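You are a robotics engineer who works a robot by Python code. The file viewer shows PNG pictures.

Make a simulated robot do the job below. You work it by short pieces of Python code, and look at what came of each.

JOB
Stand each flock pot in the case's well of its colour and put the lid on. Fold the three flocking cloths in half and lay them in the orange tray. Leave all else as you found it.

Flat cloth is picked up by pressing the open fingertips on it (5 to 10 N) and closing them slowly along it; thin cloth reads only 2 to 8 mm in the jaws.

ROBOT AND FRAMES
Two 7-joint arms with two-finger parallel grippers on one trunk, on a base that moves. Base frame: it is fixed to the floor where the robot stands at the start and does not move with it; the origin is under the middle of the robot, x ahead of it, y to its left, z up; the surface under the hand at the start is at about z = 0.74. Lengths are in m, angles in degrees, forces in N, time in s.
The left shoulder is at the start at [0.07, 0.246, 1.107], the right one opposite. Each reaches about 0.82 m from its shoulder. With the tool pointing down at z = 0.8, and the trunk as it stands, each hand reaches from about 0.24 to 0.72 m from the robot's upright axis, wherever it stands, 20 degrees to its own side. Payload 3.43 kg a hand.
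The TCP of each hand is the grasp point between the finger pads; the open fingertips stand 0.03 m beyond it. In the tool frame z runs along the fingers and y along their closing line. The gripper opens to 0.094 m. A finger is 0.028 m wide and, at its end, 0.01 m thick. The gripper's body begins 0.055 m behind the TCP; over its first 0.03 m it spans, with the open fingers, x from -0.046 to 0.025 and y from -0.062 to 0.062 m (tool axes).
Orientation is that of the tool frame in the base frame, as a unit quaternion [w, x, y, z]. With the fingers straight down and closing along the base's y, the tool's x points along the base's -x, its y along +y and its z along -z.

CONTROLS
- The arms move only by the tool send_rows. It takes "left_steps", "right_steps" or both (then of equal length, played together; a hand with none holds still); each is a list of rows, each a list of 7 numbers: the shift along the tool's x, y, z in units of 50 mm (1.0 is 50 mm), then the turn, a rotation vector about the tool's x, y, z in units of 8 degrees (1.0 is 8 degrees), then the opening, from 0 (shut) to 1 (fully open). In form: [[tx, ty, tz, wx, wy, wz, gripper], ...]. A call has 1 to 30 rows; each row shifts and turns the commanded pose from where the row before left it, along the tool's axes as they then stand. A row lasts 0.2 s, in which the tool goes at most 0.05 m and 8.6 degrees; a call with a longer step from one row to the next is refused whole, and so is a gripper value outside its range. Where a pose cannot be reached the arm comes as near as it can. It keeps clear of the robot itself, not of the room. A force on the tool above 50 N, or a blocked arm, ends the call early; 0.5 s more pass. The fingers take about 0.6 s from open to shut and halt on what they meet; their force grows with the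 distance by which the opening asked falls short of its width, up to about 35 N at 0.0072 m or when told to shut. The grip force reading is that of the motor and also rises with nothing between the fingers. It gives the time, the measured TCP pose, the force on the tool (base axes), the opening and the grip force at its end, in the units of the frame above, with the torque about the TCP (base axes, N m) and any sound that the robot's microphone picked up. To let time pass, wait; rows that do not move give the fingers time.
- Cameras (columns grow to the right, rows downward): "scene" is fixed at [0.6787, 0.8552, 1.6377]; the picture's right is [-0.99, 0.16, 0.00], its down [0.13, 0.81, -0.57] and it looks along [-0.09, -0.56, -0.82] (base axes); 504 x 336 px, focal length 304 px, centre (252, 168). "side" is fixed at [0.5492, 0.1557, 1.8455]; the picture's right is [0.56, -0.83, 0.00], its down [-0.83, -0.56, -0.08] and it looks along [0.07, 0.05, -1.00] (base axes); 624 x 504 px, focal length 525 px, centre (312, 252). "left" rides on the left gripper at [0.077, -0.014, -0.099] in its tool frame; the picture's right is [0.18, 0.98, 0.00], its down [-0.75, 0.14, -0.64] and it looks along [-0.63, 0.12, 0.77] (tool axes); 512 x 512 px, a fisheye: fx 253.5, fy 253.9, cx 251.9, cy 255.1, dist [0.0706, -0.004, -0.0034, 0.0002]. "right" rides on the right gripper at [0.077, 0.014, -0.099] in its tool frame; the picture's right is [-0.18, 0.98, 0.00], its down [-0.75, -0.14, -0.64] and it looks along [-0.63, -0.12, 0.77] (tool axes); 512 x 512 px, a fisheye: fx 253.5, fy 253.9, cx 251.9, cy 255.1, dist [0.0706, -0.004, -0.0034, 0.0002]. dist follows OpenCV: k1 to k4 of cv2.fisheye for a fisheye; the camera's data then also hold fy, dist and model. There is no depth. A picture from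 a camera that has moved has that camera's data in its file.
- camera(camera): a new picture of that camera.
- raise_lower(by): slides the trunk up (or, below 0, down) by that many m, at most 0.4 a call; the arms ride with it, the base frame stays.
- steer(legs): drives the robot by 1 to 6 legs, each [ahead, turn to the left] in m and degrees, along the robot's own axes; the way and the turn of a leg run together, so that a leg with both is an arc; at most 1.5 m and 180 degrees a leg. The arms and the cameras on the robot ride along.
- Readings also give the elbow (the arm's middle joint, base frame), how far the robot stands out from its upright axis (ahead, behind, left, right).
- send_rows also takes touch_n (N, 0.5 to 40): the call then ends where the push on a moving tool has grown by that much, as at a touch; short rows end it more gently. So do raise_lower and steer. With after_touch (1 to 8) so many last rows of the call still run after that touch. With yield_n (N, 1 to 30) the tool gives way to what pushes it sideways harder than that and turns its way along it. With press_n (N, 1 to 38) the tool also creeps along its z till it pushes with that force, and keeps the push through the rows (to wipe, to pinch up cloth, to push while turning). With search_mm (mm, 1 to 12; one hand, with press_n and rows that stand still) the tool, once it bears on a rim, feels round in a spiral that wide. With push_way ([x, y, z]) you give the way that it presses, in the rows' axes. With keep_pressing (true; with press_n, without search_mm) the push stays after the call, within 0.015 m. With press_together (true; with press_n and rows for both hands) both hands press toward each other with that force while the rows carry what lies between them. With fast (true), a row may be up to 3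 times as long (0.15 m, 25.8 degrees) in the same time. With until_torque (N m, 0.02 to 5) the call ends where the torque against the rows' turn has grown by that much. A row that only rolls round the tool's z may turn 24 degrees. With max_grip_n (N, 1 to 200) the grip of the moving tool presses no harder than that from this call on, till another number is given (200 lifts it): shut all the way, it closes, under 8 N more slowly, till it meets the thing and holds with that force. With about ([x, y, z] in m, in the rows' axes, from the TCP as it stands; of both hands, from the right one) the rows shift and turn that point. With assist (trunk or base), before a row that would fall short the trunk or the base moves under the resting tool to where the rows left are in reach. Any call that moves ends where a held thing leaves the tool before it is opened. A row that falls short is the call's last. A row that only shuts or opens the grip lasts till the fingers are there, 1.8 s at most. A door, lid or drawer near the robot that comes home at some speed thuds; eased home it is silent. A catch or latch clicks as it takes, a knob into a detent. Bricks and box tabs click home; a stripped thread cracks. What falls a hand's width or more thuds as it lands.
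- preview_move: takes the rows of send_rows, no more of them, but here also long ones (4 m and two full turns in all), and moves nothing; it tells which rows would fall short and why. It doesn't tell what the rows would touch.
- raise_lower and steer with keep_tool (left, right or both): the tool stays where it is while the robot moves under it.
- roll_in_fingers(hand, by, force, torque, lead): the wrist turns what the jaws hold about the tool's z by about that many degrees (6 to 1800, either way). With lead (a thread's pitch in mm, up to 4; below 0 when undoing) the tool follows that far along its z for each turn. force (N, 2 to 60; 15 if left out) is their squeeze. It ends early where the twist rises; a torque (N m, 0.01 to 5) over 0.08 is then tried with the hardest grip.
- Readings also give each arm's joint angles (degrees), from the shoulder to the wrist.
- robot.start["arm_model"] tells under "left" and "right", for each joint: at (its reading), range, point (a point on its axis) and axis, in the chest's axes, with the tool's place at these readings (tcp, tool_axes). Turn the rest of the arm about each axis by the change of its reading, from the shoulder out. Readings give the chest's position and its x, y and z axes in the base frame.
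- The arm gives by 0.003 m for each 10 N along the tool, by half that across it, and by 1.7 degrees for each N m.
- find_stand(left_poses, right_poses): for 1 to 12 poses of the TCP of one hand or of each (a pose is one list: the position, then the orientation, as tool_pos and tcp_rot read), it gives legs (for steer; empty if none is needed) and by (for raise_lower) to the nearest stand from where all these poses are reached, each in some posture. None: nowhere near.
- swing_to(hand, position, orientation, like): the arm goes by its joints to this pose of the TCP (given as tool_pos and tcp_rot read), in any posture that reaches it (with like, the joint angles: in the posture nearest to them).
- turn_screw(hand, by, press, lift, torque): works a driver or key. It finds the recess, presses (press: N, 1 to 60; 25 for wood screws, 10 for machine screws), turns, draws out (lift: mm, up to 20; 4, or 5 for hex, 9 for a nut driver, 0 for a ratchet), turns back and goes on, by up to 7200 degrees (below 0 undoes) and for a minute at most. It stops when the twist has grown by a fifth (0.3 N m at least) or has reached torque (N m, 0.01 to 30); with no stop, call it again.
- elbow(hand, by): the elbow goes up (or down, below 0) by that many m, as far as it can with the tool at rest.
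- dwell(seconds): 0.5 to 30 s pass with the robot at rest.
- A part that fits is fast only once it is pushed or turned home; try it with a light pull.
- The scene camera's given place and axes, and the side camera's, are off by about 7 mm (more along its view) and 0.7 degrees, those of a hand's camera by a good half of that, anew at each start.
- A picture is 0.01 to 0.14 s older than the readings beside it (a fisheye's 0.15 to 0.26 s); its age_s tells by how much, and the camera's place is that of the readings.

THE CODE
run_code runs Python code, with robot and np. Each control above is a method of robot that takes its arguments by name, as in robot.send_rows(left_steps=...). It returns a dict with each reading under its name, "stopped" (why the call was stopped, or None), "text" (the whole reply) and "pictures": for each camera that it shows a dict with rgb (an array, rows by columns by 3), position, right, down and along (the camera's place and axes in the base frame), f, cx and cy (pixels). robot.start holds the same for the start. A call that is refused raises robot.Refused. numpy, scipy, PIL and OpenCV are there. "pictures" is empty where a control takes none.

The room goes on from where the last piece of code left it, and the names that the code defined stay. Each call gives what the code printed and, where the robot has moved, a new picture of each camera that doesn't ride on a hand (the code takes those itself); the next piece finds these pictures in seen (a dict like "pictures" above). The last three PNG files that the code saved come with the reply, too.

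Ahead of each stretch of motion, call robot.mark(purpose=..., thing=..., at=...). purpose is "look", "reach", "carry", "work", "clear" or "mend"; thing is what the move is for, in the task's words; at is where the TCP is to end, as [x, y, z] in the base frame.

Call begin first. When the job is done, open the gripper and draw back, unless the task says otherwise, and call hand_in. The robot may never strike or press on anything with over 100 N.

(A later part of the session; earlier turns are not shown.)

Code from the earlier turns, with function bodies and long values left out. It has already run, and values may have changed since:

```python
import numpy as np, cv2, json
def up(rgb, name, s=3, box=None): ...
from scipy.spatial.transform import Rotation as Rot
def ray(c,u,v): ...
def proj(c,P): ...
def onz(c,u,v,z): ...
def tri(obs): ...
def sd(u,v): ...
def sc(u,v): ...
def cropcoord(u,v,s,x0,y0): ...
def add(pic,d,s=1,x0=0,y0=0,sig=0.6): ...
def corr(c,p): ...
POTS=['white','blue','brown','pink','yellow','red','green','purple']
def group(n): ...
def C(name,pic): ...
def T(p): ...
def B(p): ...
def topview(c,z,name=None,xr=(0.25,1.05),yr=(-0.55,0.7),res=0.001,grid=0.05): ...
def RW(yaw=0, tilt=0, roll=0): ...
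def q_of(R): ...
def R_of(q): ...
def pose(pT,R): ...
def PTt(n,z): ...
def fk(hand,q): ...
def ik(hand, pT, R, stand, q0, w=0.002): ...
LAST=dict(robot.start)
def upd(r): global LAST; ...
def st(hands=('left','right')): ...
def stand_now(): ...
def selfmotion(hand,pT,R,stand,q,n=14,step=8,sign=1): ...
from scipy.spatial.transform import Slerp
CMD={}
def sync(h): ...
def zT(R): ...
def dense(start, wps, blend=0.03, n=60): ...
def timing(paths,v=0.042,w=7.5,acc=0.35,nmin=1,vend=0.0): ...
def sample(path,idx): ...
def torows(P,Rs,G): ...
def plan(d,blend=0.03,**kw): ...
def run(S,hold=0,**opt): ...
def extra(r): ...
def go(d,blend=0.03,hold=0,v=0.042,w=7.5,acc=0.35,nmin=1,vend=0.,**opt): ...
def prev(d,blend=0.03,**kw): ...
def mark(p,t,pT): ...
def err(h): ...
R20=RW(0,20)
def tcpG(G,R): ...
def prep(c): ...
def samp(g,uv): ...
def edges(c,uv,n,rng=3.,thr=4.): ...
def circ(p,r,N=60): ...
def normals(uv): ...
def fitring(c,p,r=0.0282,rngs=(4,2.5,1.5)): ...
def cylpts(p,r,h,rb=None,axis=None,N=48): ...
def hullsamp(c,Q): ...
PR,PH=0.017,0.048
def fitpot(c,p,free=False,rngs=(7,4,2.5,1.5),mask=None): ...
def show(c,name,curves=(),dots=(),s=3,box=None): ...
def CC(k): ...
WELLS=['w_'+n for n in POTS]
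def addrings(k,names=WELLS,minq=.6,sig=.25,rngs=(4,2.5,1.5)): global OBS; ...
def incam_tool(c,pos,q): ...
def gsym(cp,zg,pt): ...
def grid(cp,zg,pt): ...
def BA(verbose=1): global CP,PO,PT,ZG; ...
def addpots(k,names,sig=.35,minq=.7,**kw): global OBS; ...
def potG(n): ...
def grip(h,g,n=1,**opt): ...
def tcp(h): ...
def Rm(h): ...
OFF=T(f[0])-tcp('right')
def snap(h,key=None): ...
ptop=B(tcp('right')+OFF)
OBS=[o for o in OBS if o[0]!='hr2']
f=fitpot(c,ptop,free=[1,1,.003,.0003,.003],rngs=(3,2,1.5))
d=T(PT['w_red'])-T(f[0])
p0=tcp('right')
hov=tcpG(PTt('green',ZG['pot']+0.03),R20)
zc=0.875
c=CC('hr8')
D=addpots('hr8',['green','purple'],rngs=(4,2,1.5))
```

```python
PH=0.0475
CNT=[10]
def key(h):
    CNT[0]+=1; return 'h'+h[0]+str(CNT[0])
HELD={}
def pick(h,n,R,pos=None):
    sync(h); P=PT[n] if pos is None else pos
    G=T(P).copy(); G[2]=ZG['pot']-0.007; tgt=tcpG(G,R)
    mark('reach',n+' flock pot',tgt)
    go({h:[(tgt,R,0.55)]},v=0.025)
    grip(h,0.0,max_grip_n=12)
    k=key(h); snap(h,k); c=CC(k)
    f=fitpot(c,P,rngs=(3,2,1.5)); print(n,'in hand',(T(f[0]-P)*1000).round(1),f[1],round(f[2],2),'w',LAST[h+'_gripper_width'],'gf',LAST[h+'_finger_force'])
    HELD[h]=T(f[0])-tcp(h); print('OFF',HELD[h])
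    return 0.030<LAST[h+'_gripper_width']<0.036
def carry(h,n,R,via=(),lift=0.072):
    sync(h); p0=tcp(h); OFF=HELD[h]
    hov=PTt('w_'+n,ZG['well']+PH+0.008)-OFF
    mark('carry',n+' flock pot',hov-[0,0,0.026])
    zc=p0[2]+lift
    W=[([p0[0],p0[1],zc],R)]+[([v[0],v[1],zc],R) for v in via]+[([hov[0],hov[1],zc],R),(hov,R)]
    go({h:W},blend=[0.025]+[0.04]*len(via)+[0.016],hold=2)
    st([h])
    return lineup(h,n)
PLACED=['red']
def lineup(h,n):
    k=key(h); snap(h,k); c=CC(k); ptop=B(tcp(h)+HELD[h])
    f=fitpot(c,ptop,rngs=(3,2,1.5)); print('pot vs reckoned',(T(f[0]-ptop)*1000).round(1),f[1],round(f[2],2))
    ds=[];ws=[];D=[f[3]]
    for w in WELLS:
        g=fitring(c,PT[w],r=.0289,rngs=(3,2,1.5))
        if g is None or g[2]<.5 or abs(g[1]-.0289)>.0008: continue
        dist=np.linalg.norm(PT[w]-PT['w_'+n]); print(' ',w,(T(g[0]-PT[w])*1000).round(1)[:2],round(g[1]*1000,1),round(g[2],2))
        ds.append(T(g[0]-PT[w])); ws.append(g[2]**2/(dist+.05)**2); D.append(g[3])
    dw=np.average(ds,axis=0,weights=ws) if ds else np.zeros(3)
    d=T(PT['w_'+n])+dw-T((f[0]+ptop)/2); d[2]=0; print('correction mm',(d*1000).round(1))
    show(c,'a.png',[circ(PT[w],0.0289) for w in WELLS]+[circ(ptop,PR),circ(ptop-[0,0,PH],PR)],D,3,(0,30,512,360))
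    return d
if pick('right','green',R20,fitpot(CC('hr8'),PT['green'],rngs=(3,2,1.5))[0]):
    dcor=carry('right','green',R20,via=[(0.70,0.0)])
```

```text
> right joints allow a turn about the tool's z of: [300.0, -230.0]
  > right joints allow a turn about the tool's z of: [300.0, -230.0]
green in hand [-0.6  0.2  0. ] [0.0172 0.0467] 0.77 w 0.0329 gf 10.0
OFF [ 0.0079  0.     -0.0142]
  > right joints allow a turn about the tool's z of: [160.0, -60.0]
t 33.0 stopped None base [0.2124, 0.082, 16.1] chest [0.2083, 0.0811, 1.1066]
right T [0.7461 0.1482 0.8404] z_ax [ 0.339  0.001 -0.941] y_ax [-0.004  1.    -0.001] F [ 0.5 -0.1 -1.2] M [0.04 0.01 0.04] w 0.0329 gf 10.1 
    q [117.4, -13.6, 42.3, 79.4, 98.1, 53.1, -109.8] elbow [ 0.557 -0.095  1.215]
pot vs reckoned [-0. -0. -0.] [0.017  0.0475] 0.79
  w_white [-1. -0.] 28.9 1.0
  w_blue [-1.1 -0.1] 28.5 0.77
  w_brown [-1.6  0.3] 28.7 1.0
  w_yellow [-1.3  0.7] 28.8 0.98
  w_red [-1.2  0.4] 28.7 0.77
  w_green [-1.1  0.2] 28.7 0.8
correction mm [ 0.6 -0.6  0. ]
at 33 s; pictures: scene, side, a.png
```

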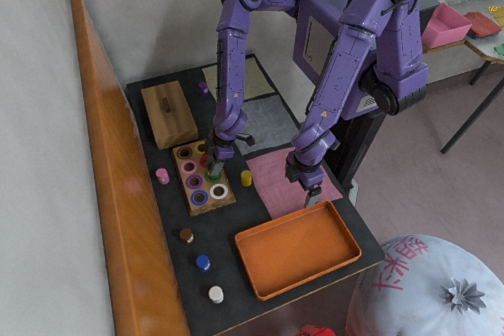

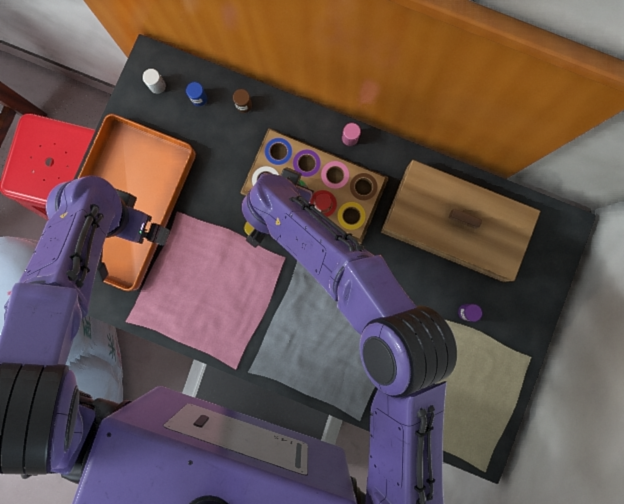

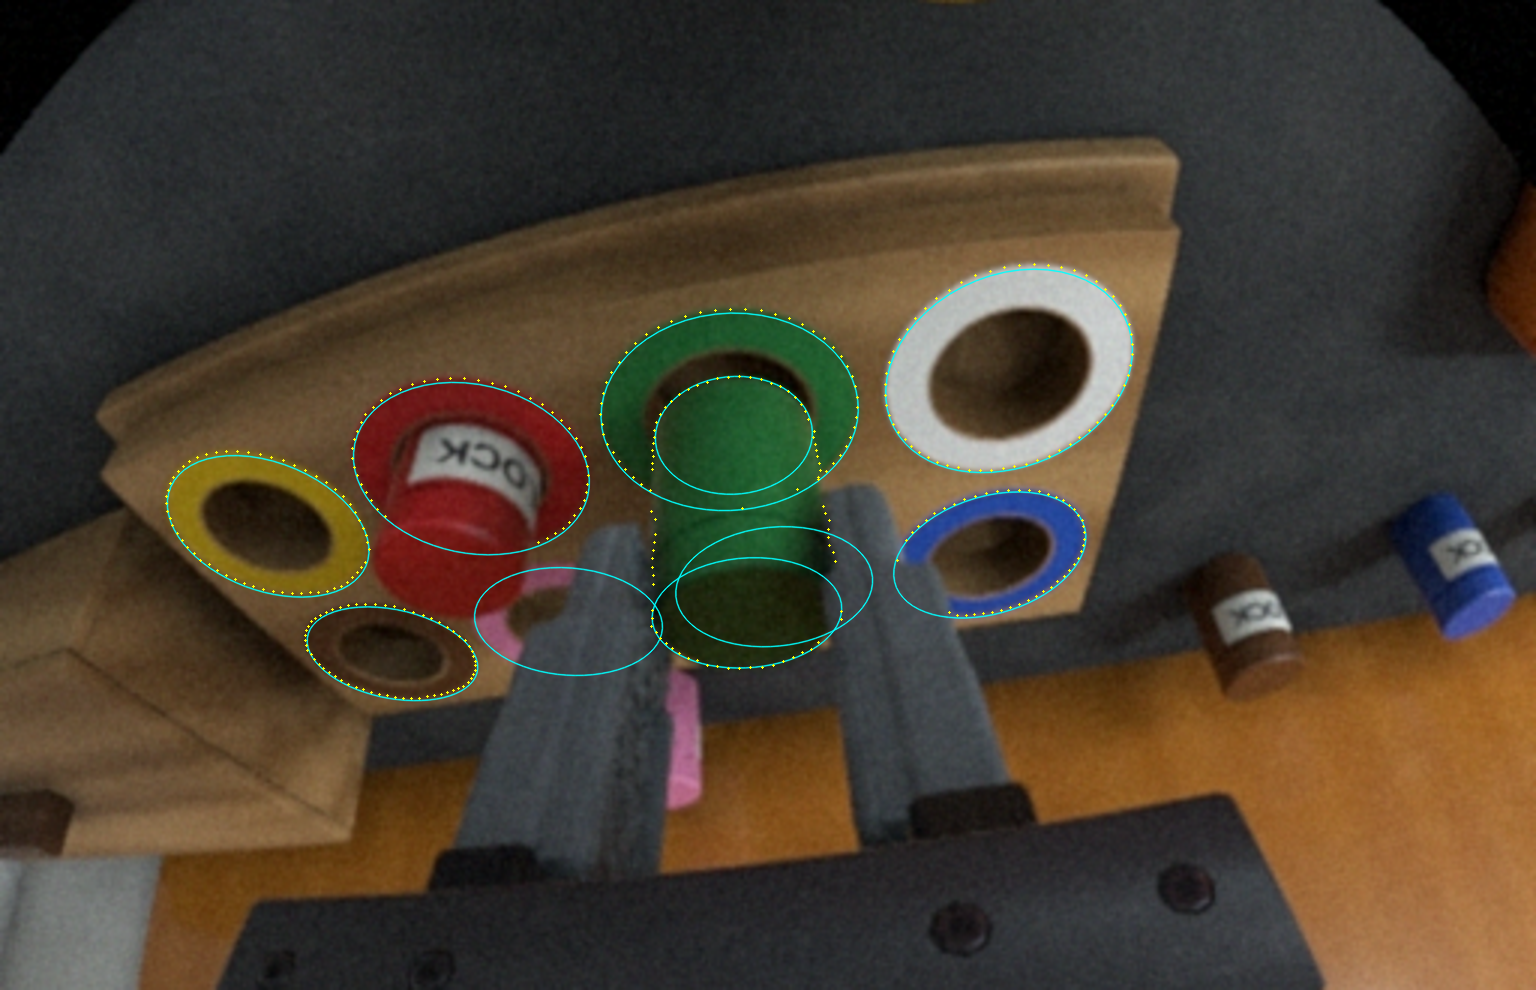

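```python
def insert(h,n,R,d):
    sync(h); p0=tcp(h); top0=(p0+HELD[h])[2]; dz=top0-0.797
    mark('carry',n+' flock pot',p0+d-[0,0,dz-0.003])
    go({h:[(p0+d-[0,0,0.004],R),(p0+d-[0,0,dz],)]},blend=0.001,v=0.005,acc=1,touch_n=4)
    top=(tcp(h)+HELD[h]); print('pot top',top,'F',T(LAST[h+'_contact_force']).round(1),'w',LAST[h+'_gripper_width'])
    return top[2]<0.804
ok=insert('right','green',R20,dcor); print(ok)
def simq(h,wps,q=None,start=None,stand=None,blend=.03,W=None):
    stand=stand or stand_now(); q=np.array(q if q is not None else LAST[h+'_joint angles'],float)
    path=dense(start or CMD[h],wps,blend); P,Rs,G=sample(path,timing([path],v=.02,w=4,acc=5))
    E=[];em=0
    for p,R in zip(P,Rs):
        q,e,J=ik(h,p,R,stand,q); E.append(J[3]); em=max(em,e)
    E=np.array(E); print(h,'q',q.round(0),'elbow',E[-1].round(3),'Y range',E[:,1].min().round(3),E[:,1].max().round(3),'err',round(em,3))
    return q
simq('right',[([0.744,0.083,.875],),([0.69,-0.03,.88],),([.666,-.184,.842],)],q=[122.3,-11.4,32.7,89.9,102.5,39.2,-103.8],start=[np.array([.7488,.0836,.816]),R20,1])
simq('right',[([0.744,0.147,.875],),([0.69,-0.03,.88],),([.658,-.28,.842],),([.658,-.28,.804],)])
snap('right','hrx'); show(CC('hrx'),'a.png',[circ(PT[w],0.0289) for w in WELLS],[],3,(0,30,512,360));
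```

```text
STOPPED stopped in row 7 (right hand): the force on the tool changed by as much as was asked; the commanded pose now lies on the row's line, as far along as the tool got
  > right joints allow a turn about the tool's z of: [280.0, -60.0]
  > stopped in row 7 (right hand): the force on the tool changed by as much as was asked; the commanded pose now lies on the row's line, as far along as the tool got
pot top [0.7555 0.1476 0.8017] F [ 0.  -0.8 -0.3] w 0.0329
True
right q [147.  18.   4. 133.  62.  20. -79.] elbow [ 0.489 -0.275  1.324] Y range -0.275 -0.11 err 0.0
right q [ 148.   45.   -8.  130.   52.   28. -101.] elbow [ 0.455 -0.398  1.265] Y range -0.398 -0.096 err 0.0
at 35 s; pictures: scene, side, a.png
```

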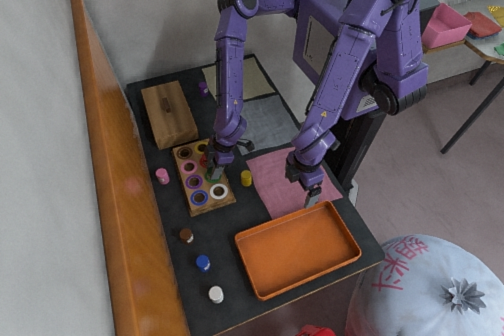

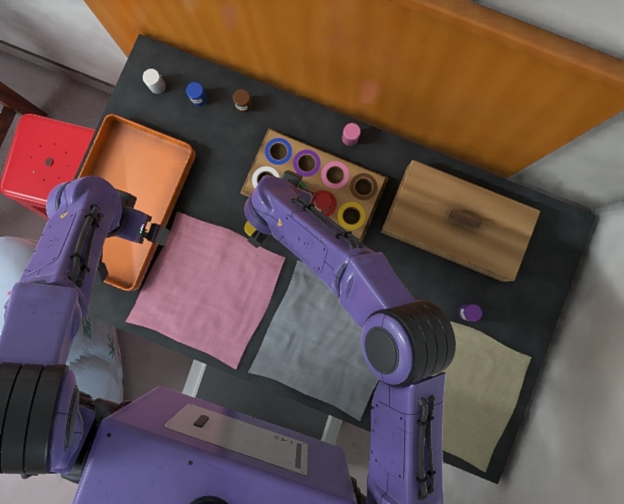

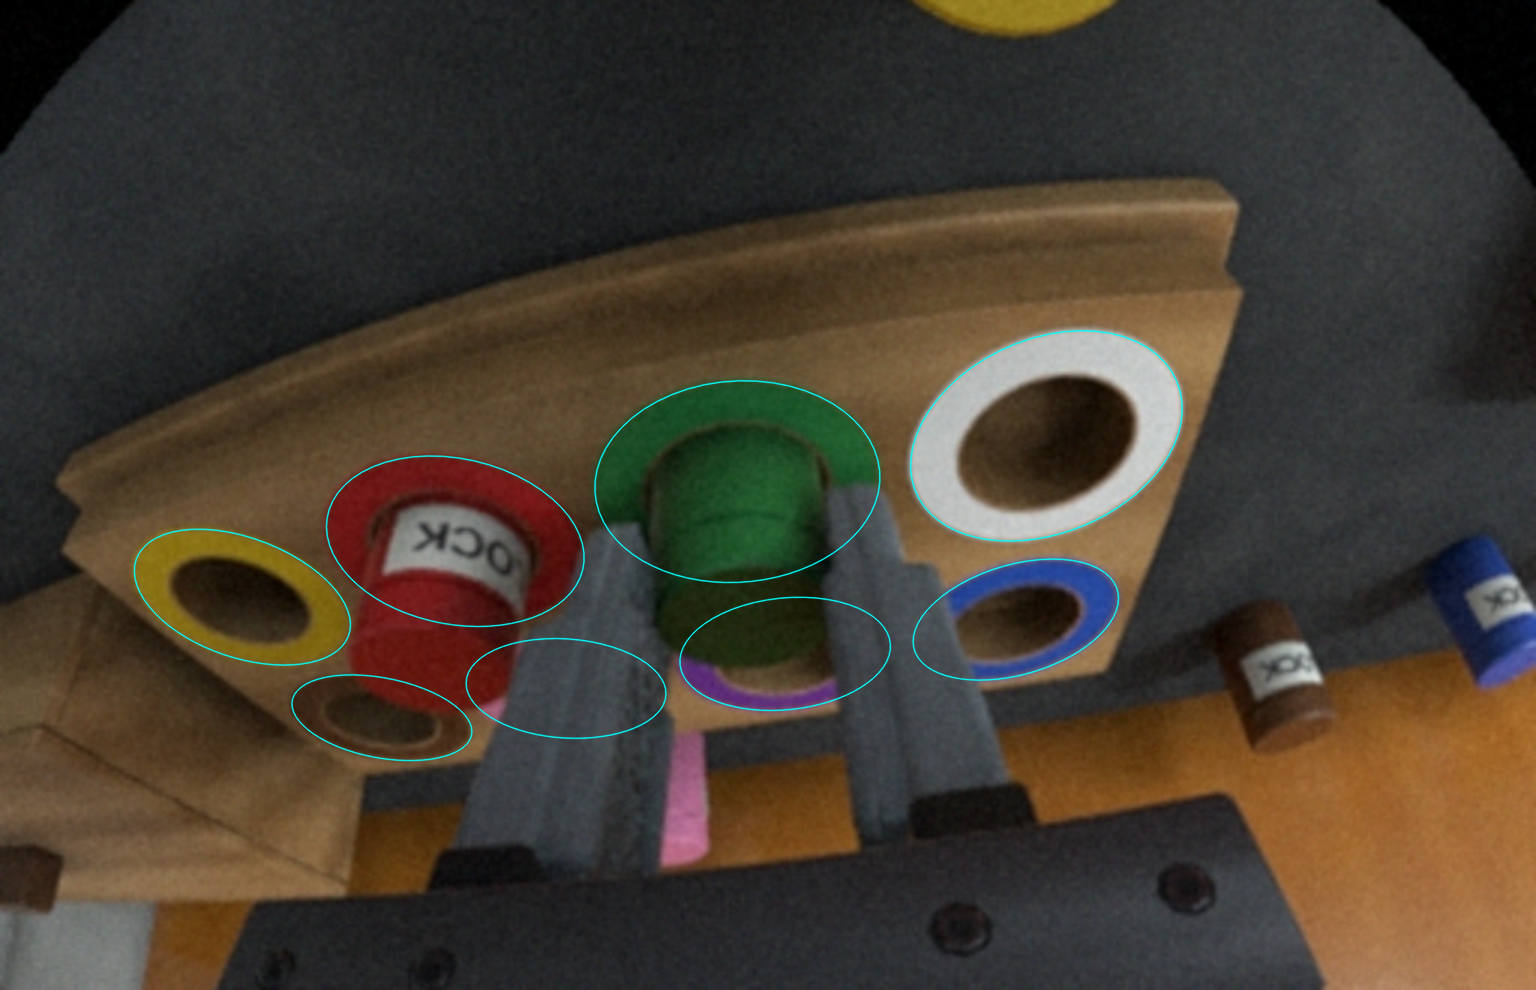

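```python
PLACED.append('green')
st(['right'])
for yw in (-60,-45,-30,0,30):
    R=RW(yw,20); g=tcpG(potG('purple'),R)
    print(yw,end=' ')
    q=simq('right',[([0.744,0.147,.875],),([0.69,-0.03,.88],RW(yw/2,20)),(g+[0,0,.04],R),(g,R)])
    simq('right',[(g+[0,0,.07],R),([0.70,-0.03,.876],RW(yw/2,20)),([.814,.147,.876],R20),([.814,.147,.816],R20)],q=q,start=[g,R,0])
```

```text
t 35.1 stopped stopped in row 7 (right hand): the force on the tool changed by as much as was asked; the commanded pose now lies on the row's line, as far along as the tool got base [0.2125, 0.082, 16.1] chest [0.2083, 0.081, 1.107]
right T [0.7476 0.1475 0.8159] z_ax [ 0.338 -0.002 -0.941] y_ax [ 0.002  1.    -0.002] F [ 0.  -0.8 -0.3] M [ 0.15 -0.04  0.07] w 0.0329 gf 9.9 
    q [112.5, -13.3, 42.7, 77.4, 92.6, 53.7, -107.5] elbow [ 0.566 -0.096  1.193]
-60 right q [138.  27.   3. 125.  72.  43. -53.] elbow [ 0.511 -0.318  1.281] Y range -0.32 -0.096 err 0.0
right q [ 104.  -14.   42.   59.   97.   58. -124.] elbow [ 0.574 -0.092  1.153] Y range -0.326 -0.092 err 0.0
-45 right q [141.  31.   1. 128.  62.  40. -59.] elbow [ 0.501 -0.335  1.281] Y range -0.335 -0.096 err 0.0
right q [ 104.  -14.   42.   59.   97.   58. -124.] elbow [ 0.574 -0.091  1.153] Y range -0.337 -0.091 err 0.0
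-30 right q [143.  36.  -2. 130.  54.  37. -70.] elbow [ 0.486 -0.358  1.277] Y range -0.358 -0.096 err 0.0
right q [ 104.  -14.   42.   59.   97.   58. -124.] elbow [ 0.573 -0.091  1.154] Y range -0.358 -0.091 err 0.0
0 right q [ 149.   45.   -8.  130.   51.   28. -102.] elbow [ 0.454 -0.399  1.265] Y range -0.399 -0.096 err 0.0
right q [ 105.  -15.   40.   59.   99.   57. -124.] elbow [ 0.572 -0.088  1.156] Y range -0.399 -0.088 err 0.0
30 right q [ 153.   52.  -13.  126.   83.   20. -164.] elbow [ 0.429 -0.426  1.249] Y range -0.426 -0.096 err 0.0
right q [ 104.  -14.   43.   59.   95.   58. -124.] elbow [ 0.575 -0.093  1.152] Y range -0.43 -0.093 err 0.064
at 35 s; pictures: none, as the robot has not moved
```

```python
def release(h,n):
    sync(h); mark('clear',n+' flock pot',tcp(h)+[0,0,0.04]); grip(h,0.48)
    if n not in PLACED: PLACED.append(n)
    return tcp(h)
p0=release('right','green')
Rp=RW(-45,20); hov=tcpG(PTt('purple',ZG['pot']+0.028),Rp)
mark('reach','purple flock pot',hov)
go({'right':[([p0[0]-0.003,p0[1],0.875],R20,0.48),([0.69,-0.05,0.88],RW(-22,20),0.55),([hov[0],hov[1],0.868],Rp,0.6),(hov,Rp,0.6)]},blend=[0.035,0.05,0.025],hold=2)
st(['right'])
k=key('right'); snap('right',k); c=CC(k)
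f=fitpot(c,PT['purple'],rngs=(4,2,1.5)); print(T(f[0]-PT['purple'])*1000,f[1:3])
show(c,'a.png',[circ(PT[n],0.0288) for n in WELLS]+[circ(PT['purple'],PR)],[f[3]],3,(0,0,512,360)); print(k)
```

```text
> right joints allow a turn about the tool's z of: [280.0, -60.0]
  > right joints allow a turn about the tool's z of: [270.0, -110.0]
t 39.1 stopped None base [0.2124, 0.082, 16.1] chest [0.2084, 0.0809, 1.1078]
right T [ 0.6602 -0.2754  0.8387] z_ax [ 0.242 -0.244 -0.939] y_ax [ 0.708  0.707 -0.001] F [ 0.8 -0.6 -1.2] M [0.05 0.05 0.  ] w 0.057 gf 0.1 
    q [148.1, 31.3, 0.0, 130.1, 69.4, 41.6, -67.9] elbow [ 0.475 -0.34   1.302]
[-0.7692 -0.1996 -0.0016] (array([0.0171, 0.0474]), np.float64(0.9878048780487805))
hr13
at 39 s; pictures: scene, side, a.png
```

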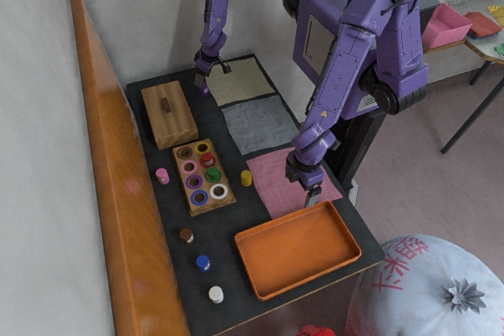

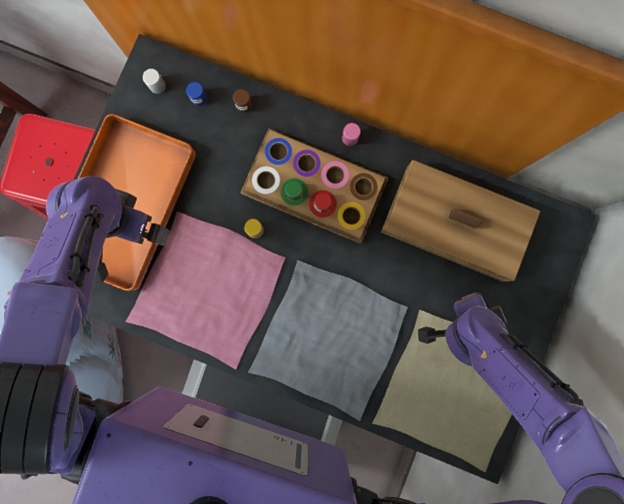

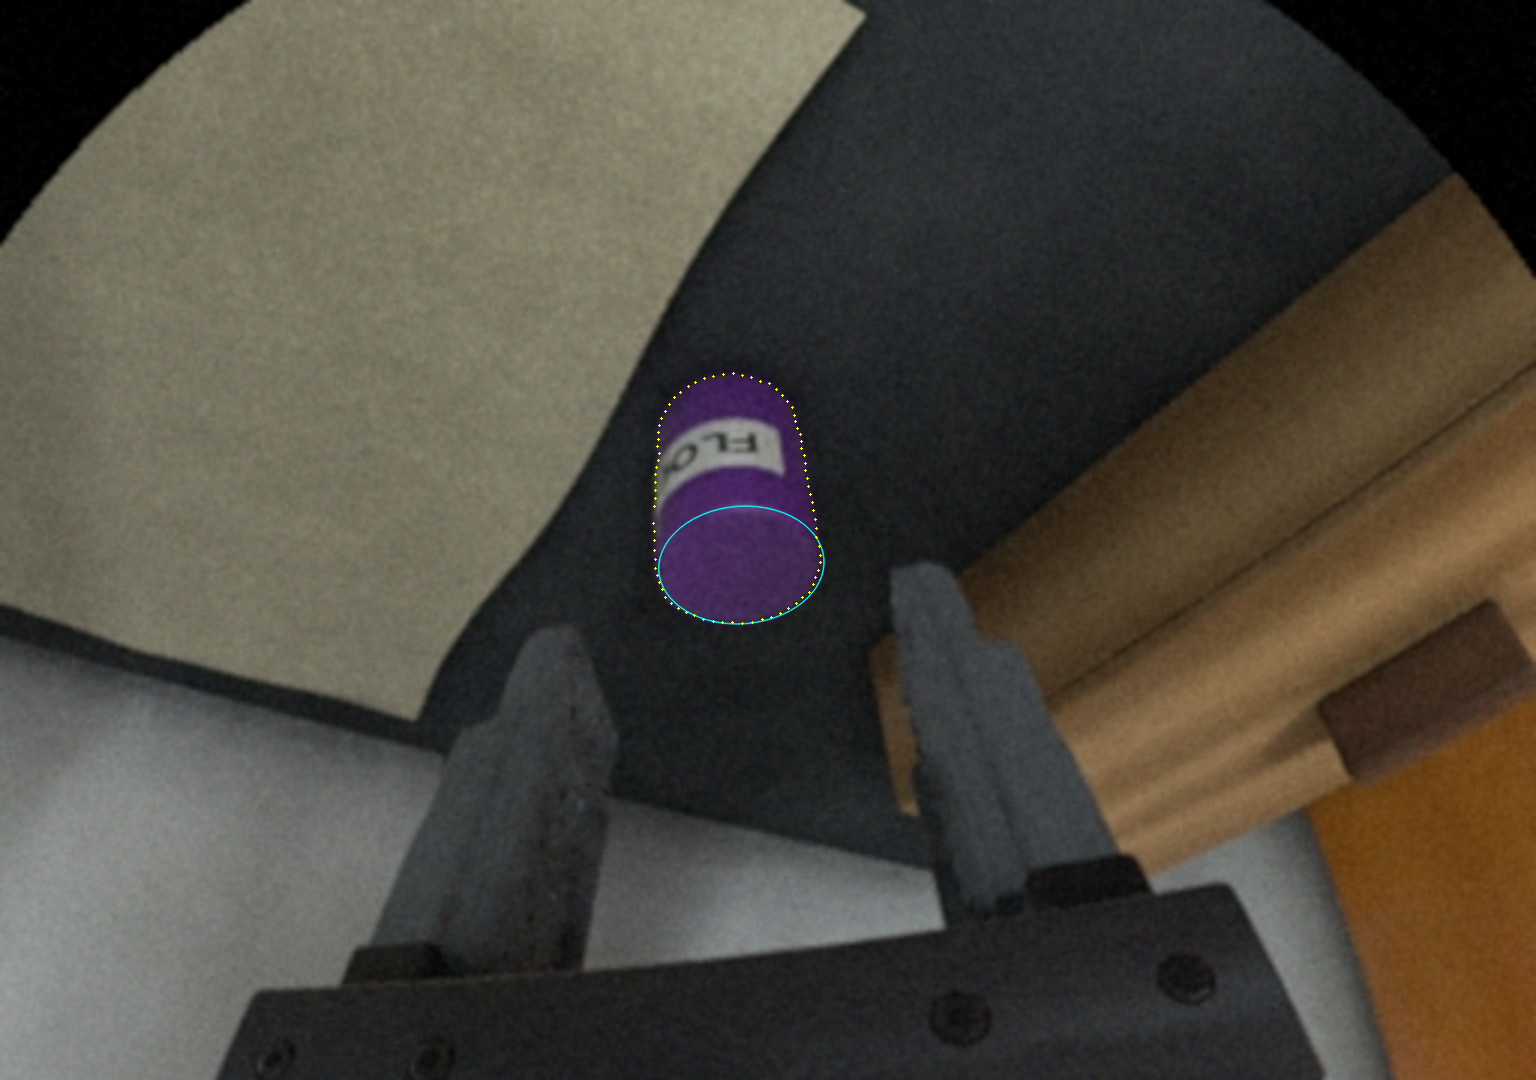

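```python
def carry(h,n,R,via=(),lift=0.075):
    R0=CMD[h][1]; Rmeas=Rm(h); sync(h); p0=tcp(h)
    HELD[h]=T((R*R0.inv()).apply(B(HELD[h]))); OFF=HELD[h]
    hov=PTt('w_'+n,ZG['well']+PH+0.008)-OFF
    mark('carry',n+' flock pot',hov-[0,0,0.026])
    zc=p0[2]+lift
    Q=np.array([p0[:2]]+[v for v in via]+[hov[:2]]); s=np.r_[0,np.cumsum(np.linalg.norm(np.diff(Q,axis=0),axis=1))]; s/=s[-1]
    sl=Slerp([0,1],Rot.concatenate([R0,R]))
    W=[([q[0],q[1],zc],sl(t)) for q,t in zip(Q,s)]+[(hov,R)]
    go({h:W},blend=[0.025]+[0.04]*len(via)+[0.016],hold=2)
    st([h])
    return lineup(h,n)
if pick('right','purple',Rp,f[0]):
    dcor=carry('right','purple',R20,via=[(0.70,-0.04)])
```

```text
> right joints allow a turn about the tool's z of: [270.0, -280.0]
  > right joints allow a turn about the tool's z of: [270.0, -280.0]
purple in hand [ 0.5 -0.7  0. ] [0.0173 0.0475] 0.77 w 0.0329 gf 10.1
OFF [ 0.0053 -0.0058 -0.0144]
  > right joints allow a turn about the tool's z of: [270.0, -40.0]
t 45.9 stopped None base [0.2124, 0.082, 16.1] chest [0.2085, 0.0811, 1.1079]
right T [0.8133 0.1484 0.84  ] z_ax [ 0.346 -0.005 -0.938] y_ax [ 0.004  1.    -0.004] F [-0.  -0.7 -1. ] M [ 0.12 -0.06  0.06] w 0.0329 gf 9.7 
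    q [107.0, -13.3, 43.7, 60.6, 96.5, 60.0, -124.8] elbow [ 0.573 -0.095  1.169]
pot vs reckoned [ 0.2  0.3 -0. ] [0.0172 0.0475] 0.84
  w_white [-0.1 -0.2] 29.0 0.87
  w_blue [-0.2 -0.4] 28.8 1.0
  w_brown [-0.4 -0.6] 28.8 1.0
  w_pink [-0.3 -0.4] 29.1 0.98
  w_yellow [-0.4 -0.3] 28.9 0.65
  w_red [-0.3 -0.1] 28.9 0.75
  w_green [-0.2 -0.3] 28.9 0.77
  w_purple [-0.2 -0.5] 29.0 0.82
correction mm [ 0.3 -1.1  0. ]
at 46 s; pictures: scene, side, a.png
```

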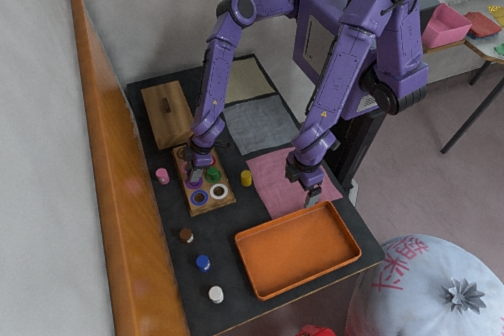

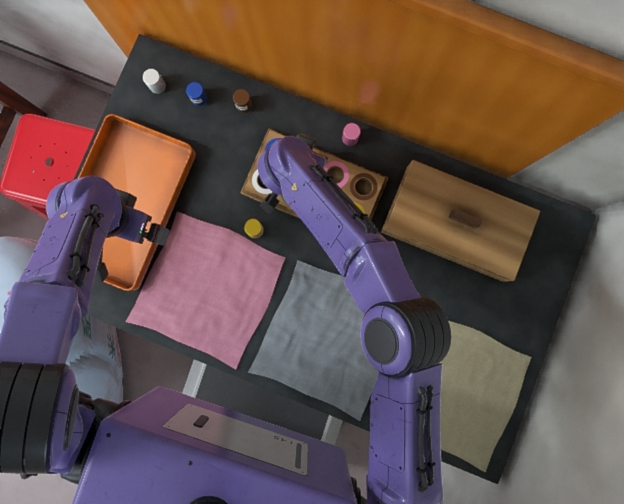

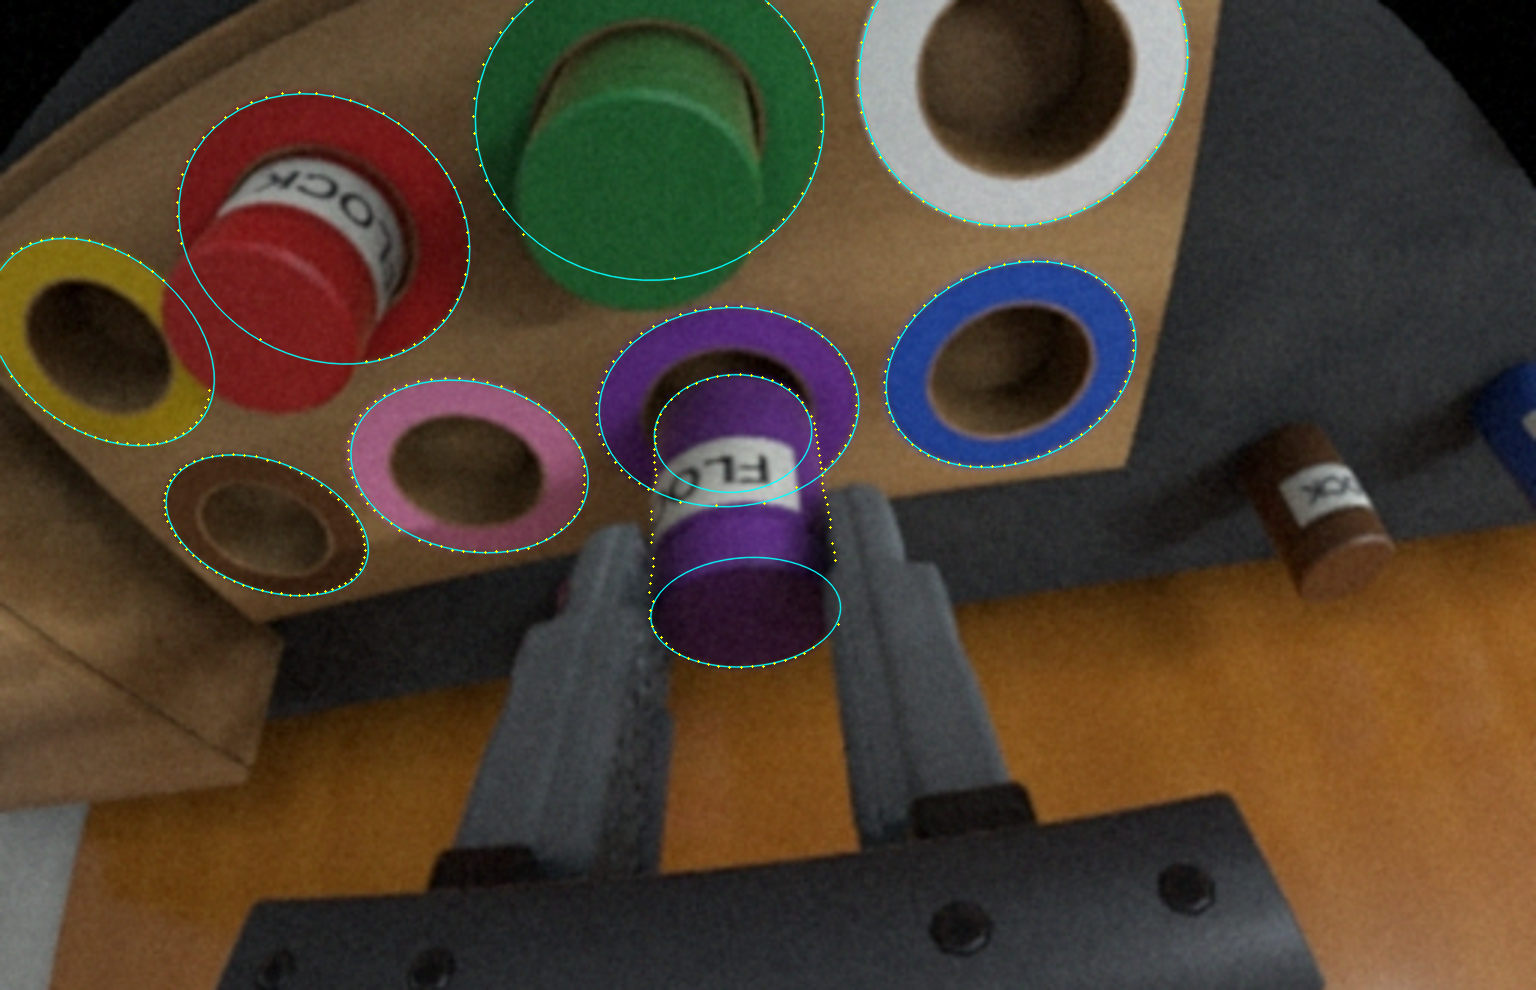

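```python
ok=insert('right','purple',R20,dcor); print(ok)
for yw,tl in ((0,30),(15,25),(15,30),(25,30)):
    R=RW(yw,tl); g=tcpG(potG('pink'),R); print(yw,tl,end=' ')
    simq('right',[([0.812,0.147,.87],),(g+[-0.005,0,.06],R),(g,R)])
Rk=RW(15,30); g=tcpG(potG('pink'),Rk)
prev({'right':[([0.812,0.147,.87],),(g+[-0.005,0,.06],Rk),(g,Rk)]});
```

```text
STOPPED stopped in row 7 (right hand): the force on the tool changed by as much as was asked; the commanded pose now lies on the row's line, as far along as the tool got
  > right joints allow a turn about the tool's z of: [300.0, -40.0]
  > stopped in row 7 (right hand): the force on the tool changed by as much as was asked; the commanded pose now lies on the row's line, as far along as the tool got
pot top [0.8217 0.1466 0.8014] F [ 0.3 -0.6 -0.5] w 0.0329
True
0 30 right q [  97.  -10.   38.   48.   91.   49. -126.] elbow [ 0.586 -0.114  1.12 ] Y range -0.123 -0.093 err 0.0
15 25 right q [  95.   -5.   46.   46.   97.   49. -153.] elbow [ 0.592 -0.134  1.11 ] Y range -0.146 -0.093 err 0.0
15 30 right q [  97.   -4.   42.   54.   92.   42. -140.] elbow [ 0.593 -0.142  1.124] Y range -0.152 -0.093 err 0.0
25 30 right q [  96.    0.   46.   55.   94.   39. -154.] elbow [ 0.596 -0.16   1.119] Y range -0.17 -0.093 err 0.0
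8 rows; every row is in reach
at 48 s; pictures: scene, side
```

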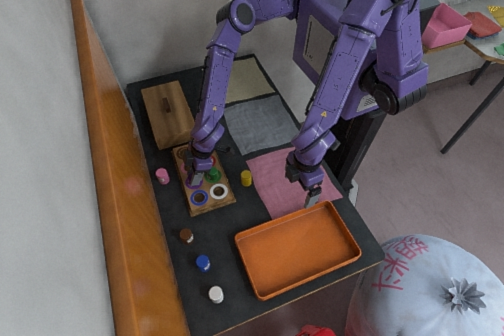

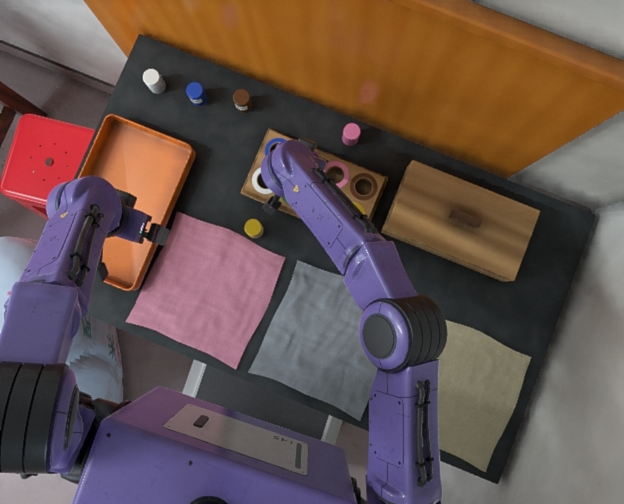

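```python
p0=release('right','purple')
Rk=RW(8,30); hov=tcpG(PTt('pink',ZG['pot']+0.028),Rk)
mark('reach','pink flock pot',hov)
go({'right':[([p0[0],p0[1],0.862],R20,0.48),([hov[0]-0.006,hov[1],0.858],Rk,0.6),(hov,Rk,0.6)]},blend=[0.02,0.02],hold=2)
st(['right'])
k=key('right'); snap('right',k); c=CC(k)
f=fitpot(c,PT['pink'],rngs=(4,2,1.5)); print(T(f[0]-PT['pink'])*1000,f[1:3])
show(c,'a.png',[circ(PT[n],0.0288) for n in WELLS]+[circ(PT['pink'],PR)],[f[3]],3,(0,0,512,360)); print(k)
```

```text
> right joints allow a turn about the tool's z of: [300.0, -40.0]
  > right joints allow a turn about the tool's z of: [310.0, -30.0]
t 50.4 stopped None base [0.2124, 0.082, 16.1] chest [0.2083, 0.0811, 1.1079]
right T [0.9034 0.0844 0.8381] z_ax [ 0.5    0.072 -0.863] y_ax [-0.14   0.99   0.001] F [-0.1 -1.1 -2. ] M [ 0.19 -0.16  0.09] w 0.055 gf 0.1 
    q [102.5, -4.4, 42.3, 56.2, 90.1, 47.0, -132.8] elbow [ 0.59  -0.138  1.148]
[-1.4169 -0.1461  0.0002] (array([0.0171, 0.0467]), np.float64(0.9444444444444444))
hr16
at 50 s; pictures: scene, side, a.png
```

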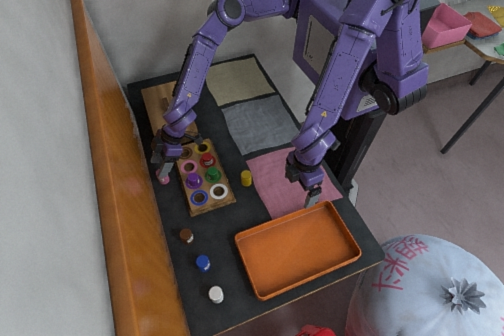

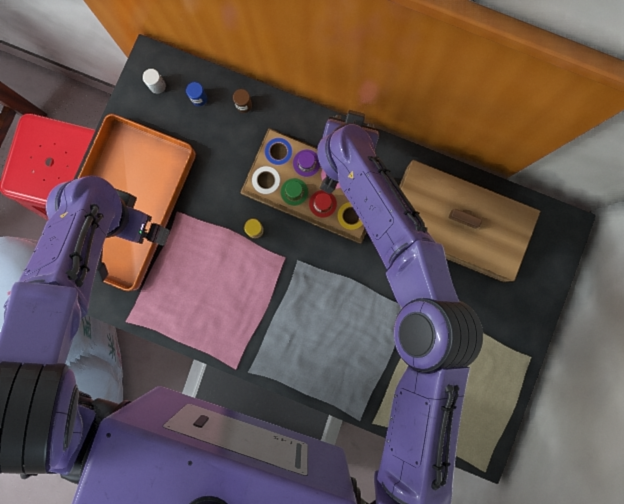

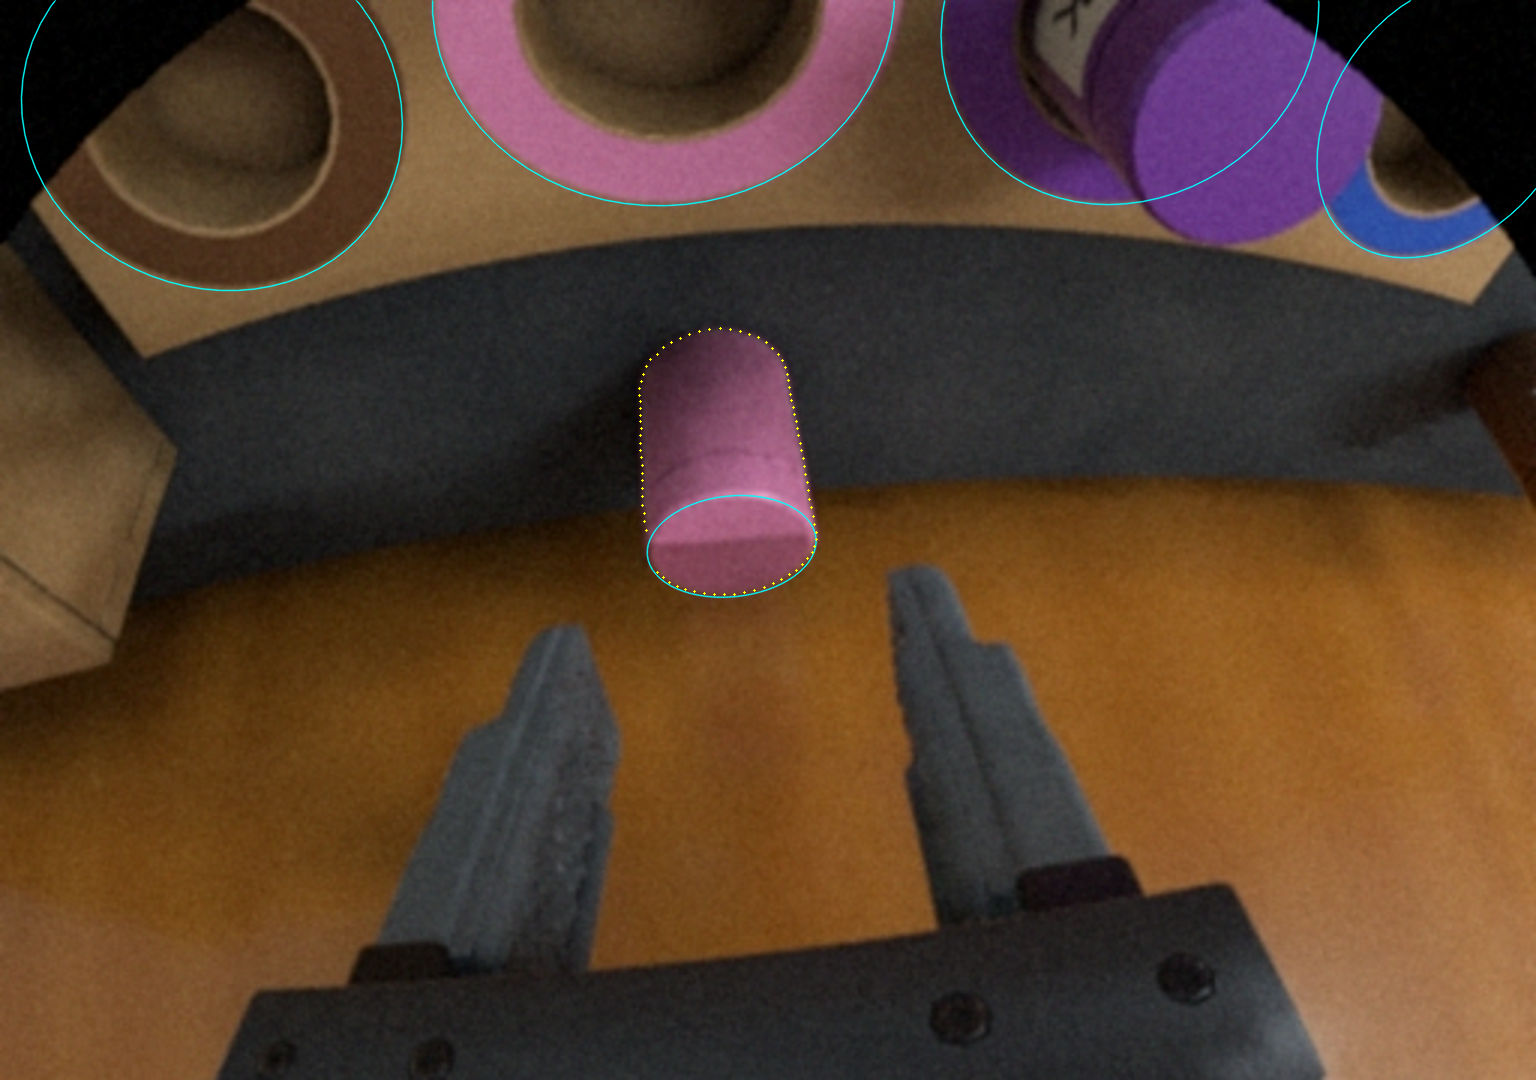

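```python
if pick('right','pink',Rk,f[0]):
    dcor=carry('right','pink',Rk,lift=0.056)
```

```text
> right joints allow a turn about the tool's z of: [300.0, -40.0]
  > right joints allow a turn about the tool's z of: [300.0, -40.0]
pink in hand [ 0.9 -0.   0. ] [0.0173 0.0475] 0.77 w 0.0329 gf 9.7
OFF [ 0.0119  0.0014 -0.0126]
  > right joints allow a turn about the tool's z of: [350.0, -70.0]
t 55.1 stopped None base [0.2125, 0.082, 16.1] chest [0.2087, 0.081, 1.1082]
right T [0.8093 0.0813 0.8385] z_ax [ 0.501  0.074 -0.863] y_ax [-0.139  0.99   0.004] F [-0.2 -1.1 -1.4] M [ 0.18 -0.12  0.09] w 0.0329 gf 10.1 
    q [116.7, -2.8, 37.8, 85.9, 78.6, 41.7, -103.1] elbow [ 0.574 -0.149  1.217]
pot vs reckoned [0.5 0.4 0. ] [0.0172 0.0475] 0.72
  w_white [-0.7 -1.2] 28.7 0.63
  w_blue [-1.5 -1.4] 28.4 1.0
  w_brown [-1.7  0.5] 28.5 1.0
  w_pink [-1.8 -0.1] 28.7 0.6
  w_yellow [-1.   0.7] 28.7 1.0
  w_red [-0.9  0.1] 28.7 0.63
  w_green [-0.8 -0.5] 28.7 0.75
  w_purple [-1.4 -0.8] 28.7 0.78
correction mm [-1.3  0.3  0. ]
at 55 s; pictures: scene, side, a.png
```

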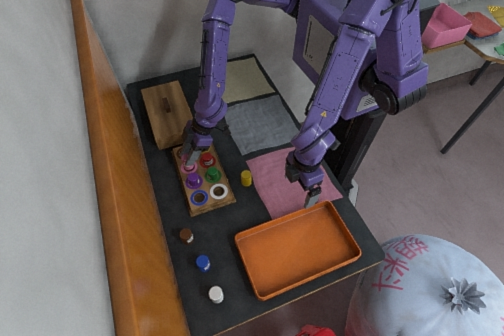

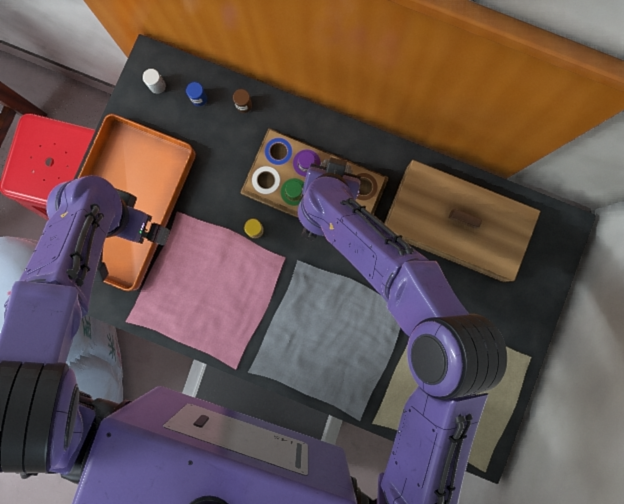

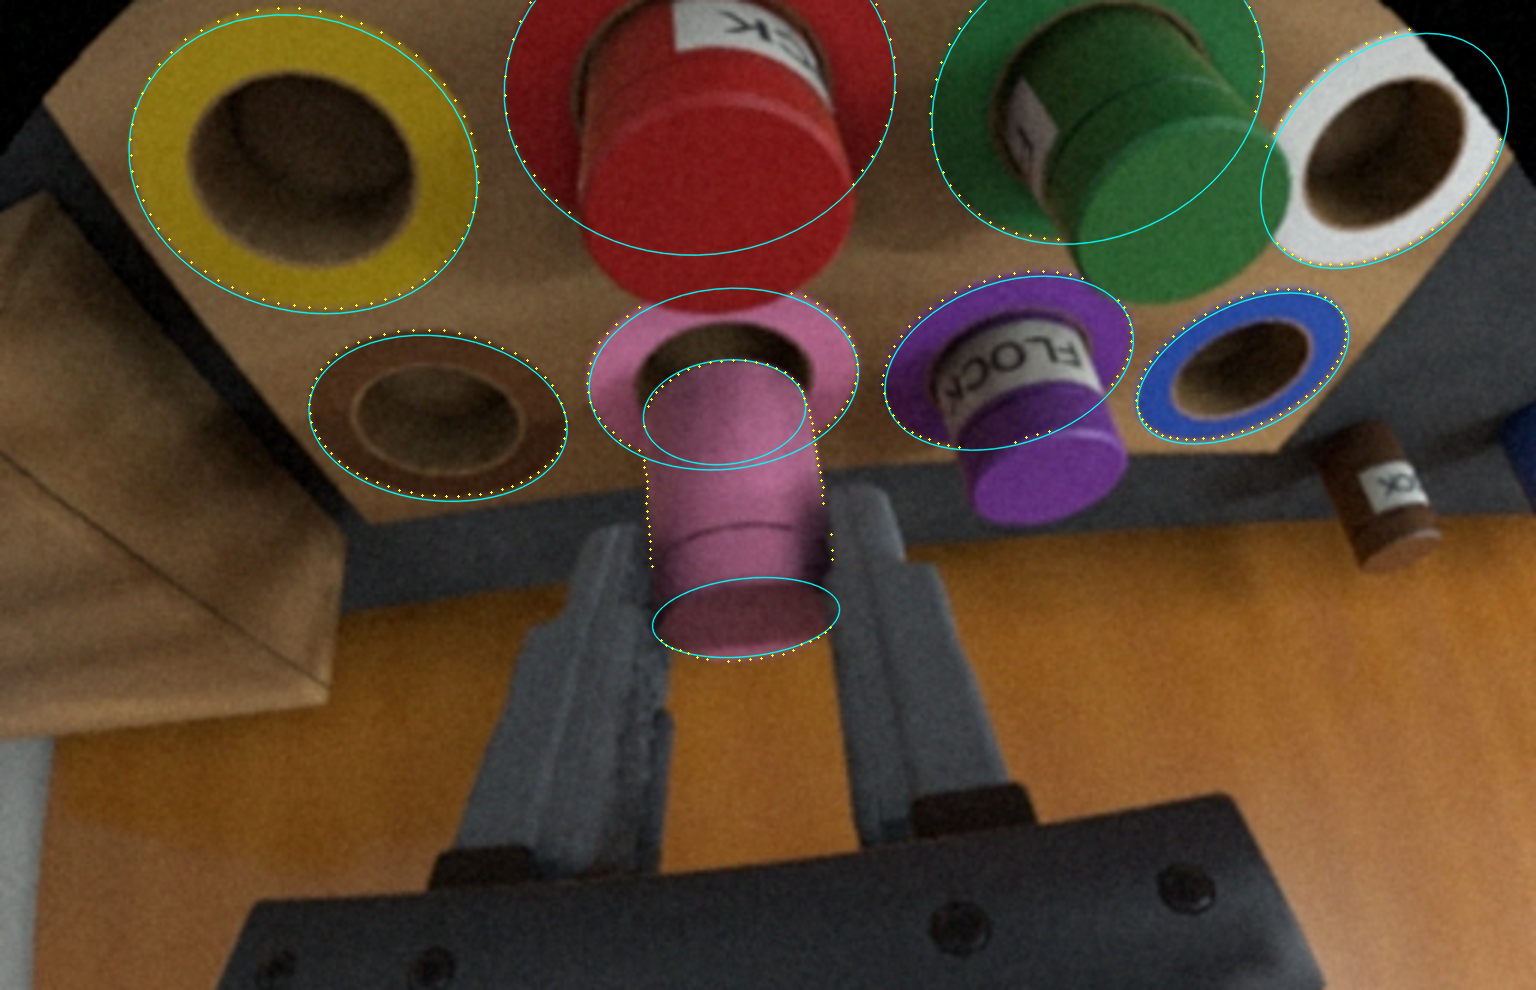

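```python
ok=insert('right','pink',Rk,np.array([-.001,.0003,0])); print(ok)
LIDC=np.mean([T(PT[n]) for n in('lidFL','lidFR','lidNL','lidNR')],0); print(LIDC)
lidhov=tcpG([LIDC[0],LIDC[1],0.86],R20)
simq('right',[([0.805,0.08,.87],),([.815,-.1,.895],R20),(lidhov,R20)])
sync('left'); q=None; s0=None
for n in ['yellow','w_yellow','brown','w_brown','blue','w_blue','white','w_white']:
    g=tcpG(potG(n),R20); a=(s0 or CMD['left'])[0]
    print(n,end=' '); q=simq('left',[([a[0],a[1],max(a[2],.875)],),([g[0],g[1],.875],R20),(g,R20)],q=q,start=s0); s0=[g,R20,0]
```

```text
STOPPED stopped in row 7 (right hand): the force on the tool changed by as much as was asked; the commanded pose now lies on the row's line, as far along as the tool got
  > right joints allow a turn about the tool's z of: [350.0, -70.0]
  > stopped in row 7 (right hand): the force on the tool changed by as much as was asked; the commanded pose now lies on the row's line, as far along as the tool got
pot top [0.821  0.083  0.8017] F [ 0.5  0.1 -1.3] w 0.0329
True
[ 0.8302 -0.1899  0.8022]
right q [ 130.   36.   27.   99.   91.   46. -140.] elbow [ 0.523 -0.344  1.245] Y range -0.344 -0.142 err 0.0
yellow left q [140. -14.  16. 124.  42.  10. -31.] elbow [0.479 0.226 1.302] Y range 0.197 0.233 err 0.0
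w_yellow left q [ 118.  -17.   35.   83.  104.   39. -111.] elbow [0.529 0.208 1.215] Y range 0.207 0.3 err 0.0
brown left q [ 105.   20.   33.   63.  112.   43. -166.] elbow [0.539 0.392 1.157] Y range 0.208 0.397 err 0.0
w_brown left q [ 108.  -16.   35.   63.  108.   47. -130.] elbow [0.545 0.212 1.168] Y range 0.212 0.397 err 0.0
blue left q [  99.   40.   50.   68.   90.   50. -172.] elbow [0.496 0.473 1.128] Y range 0.212 0.479 err 0.035
w_blue left q [ 105.   22.   47.   85.   76.   51. -133.] elbow [0.535 0.4   1.161] Y range 0.4 0.479 err 0.033
white left q [ 102.   46.   44.   68.   90.   44. -172.] elbow [0.471 0.5   1.132] Y range 0.4 0.504 err 0.279
w_white left q [ 111.   27.   43.  103.   66.   51. -118.] elbow [0.518 0.423 1.186] Y range 0.423 0.505 err 0.277
at 57 s; pictures: scene, side
```

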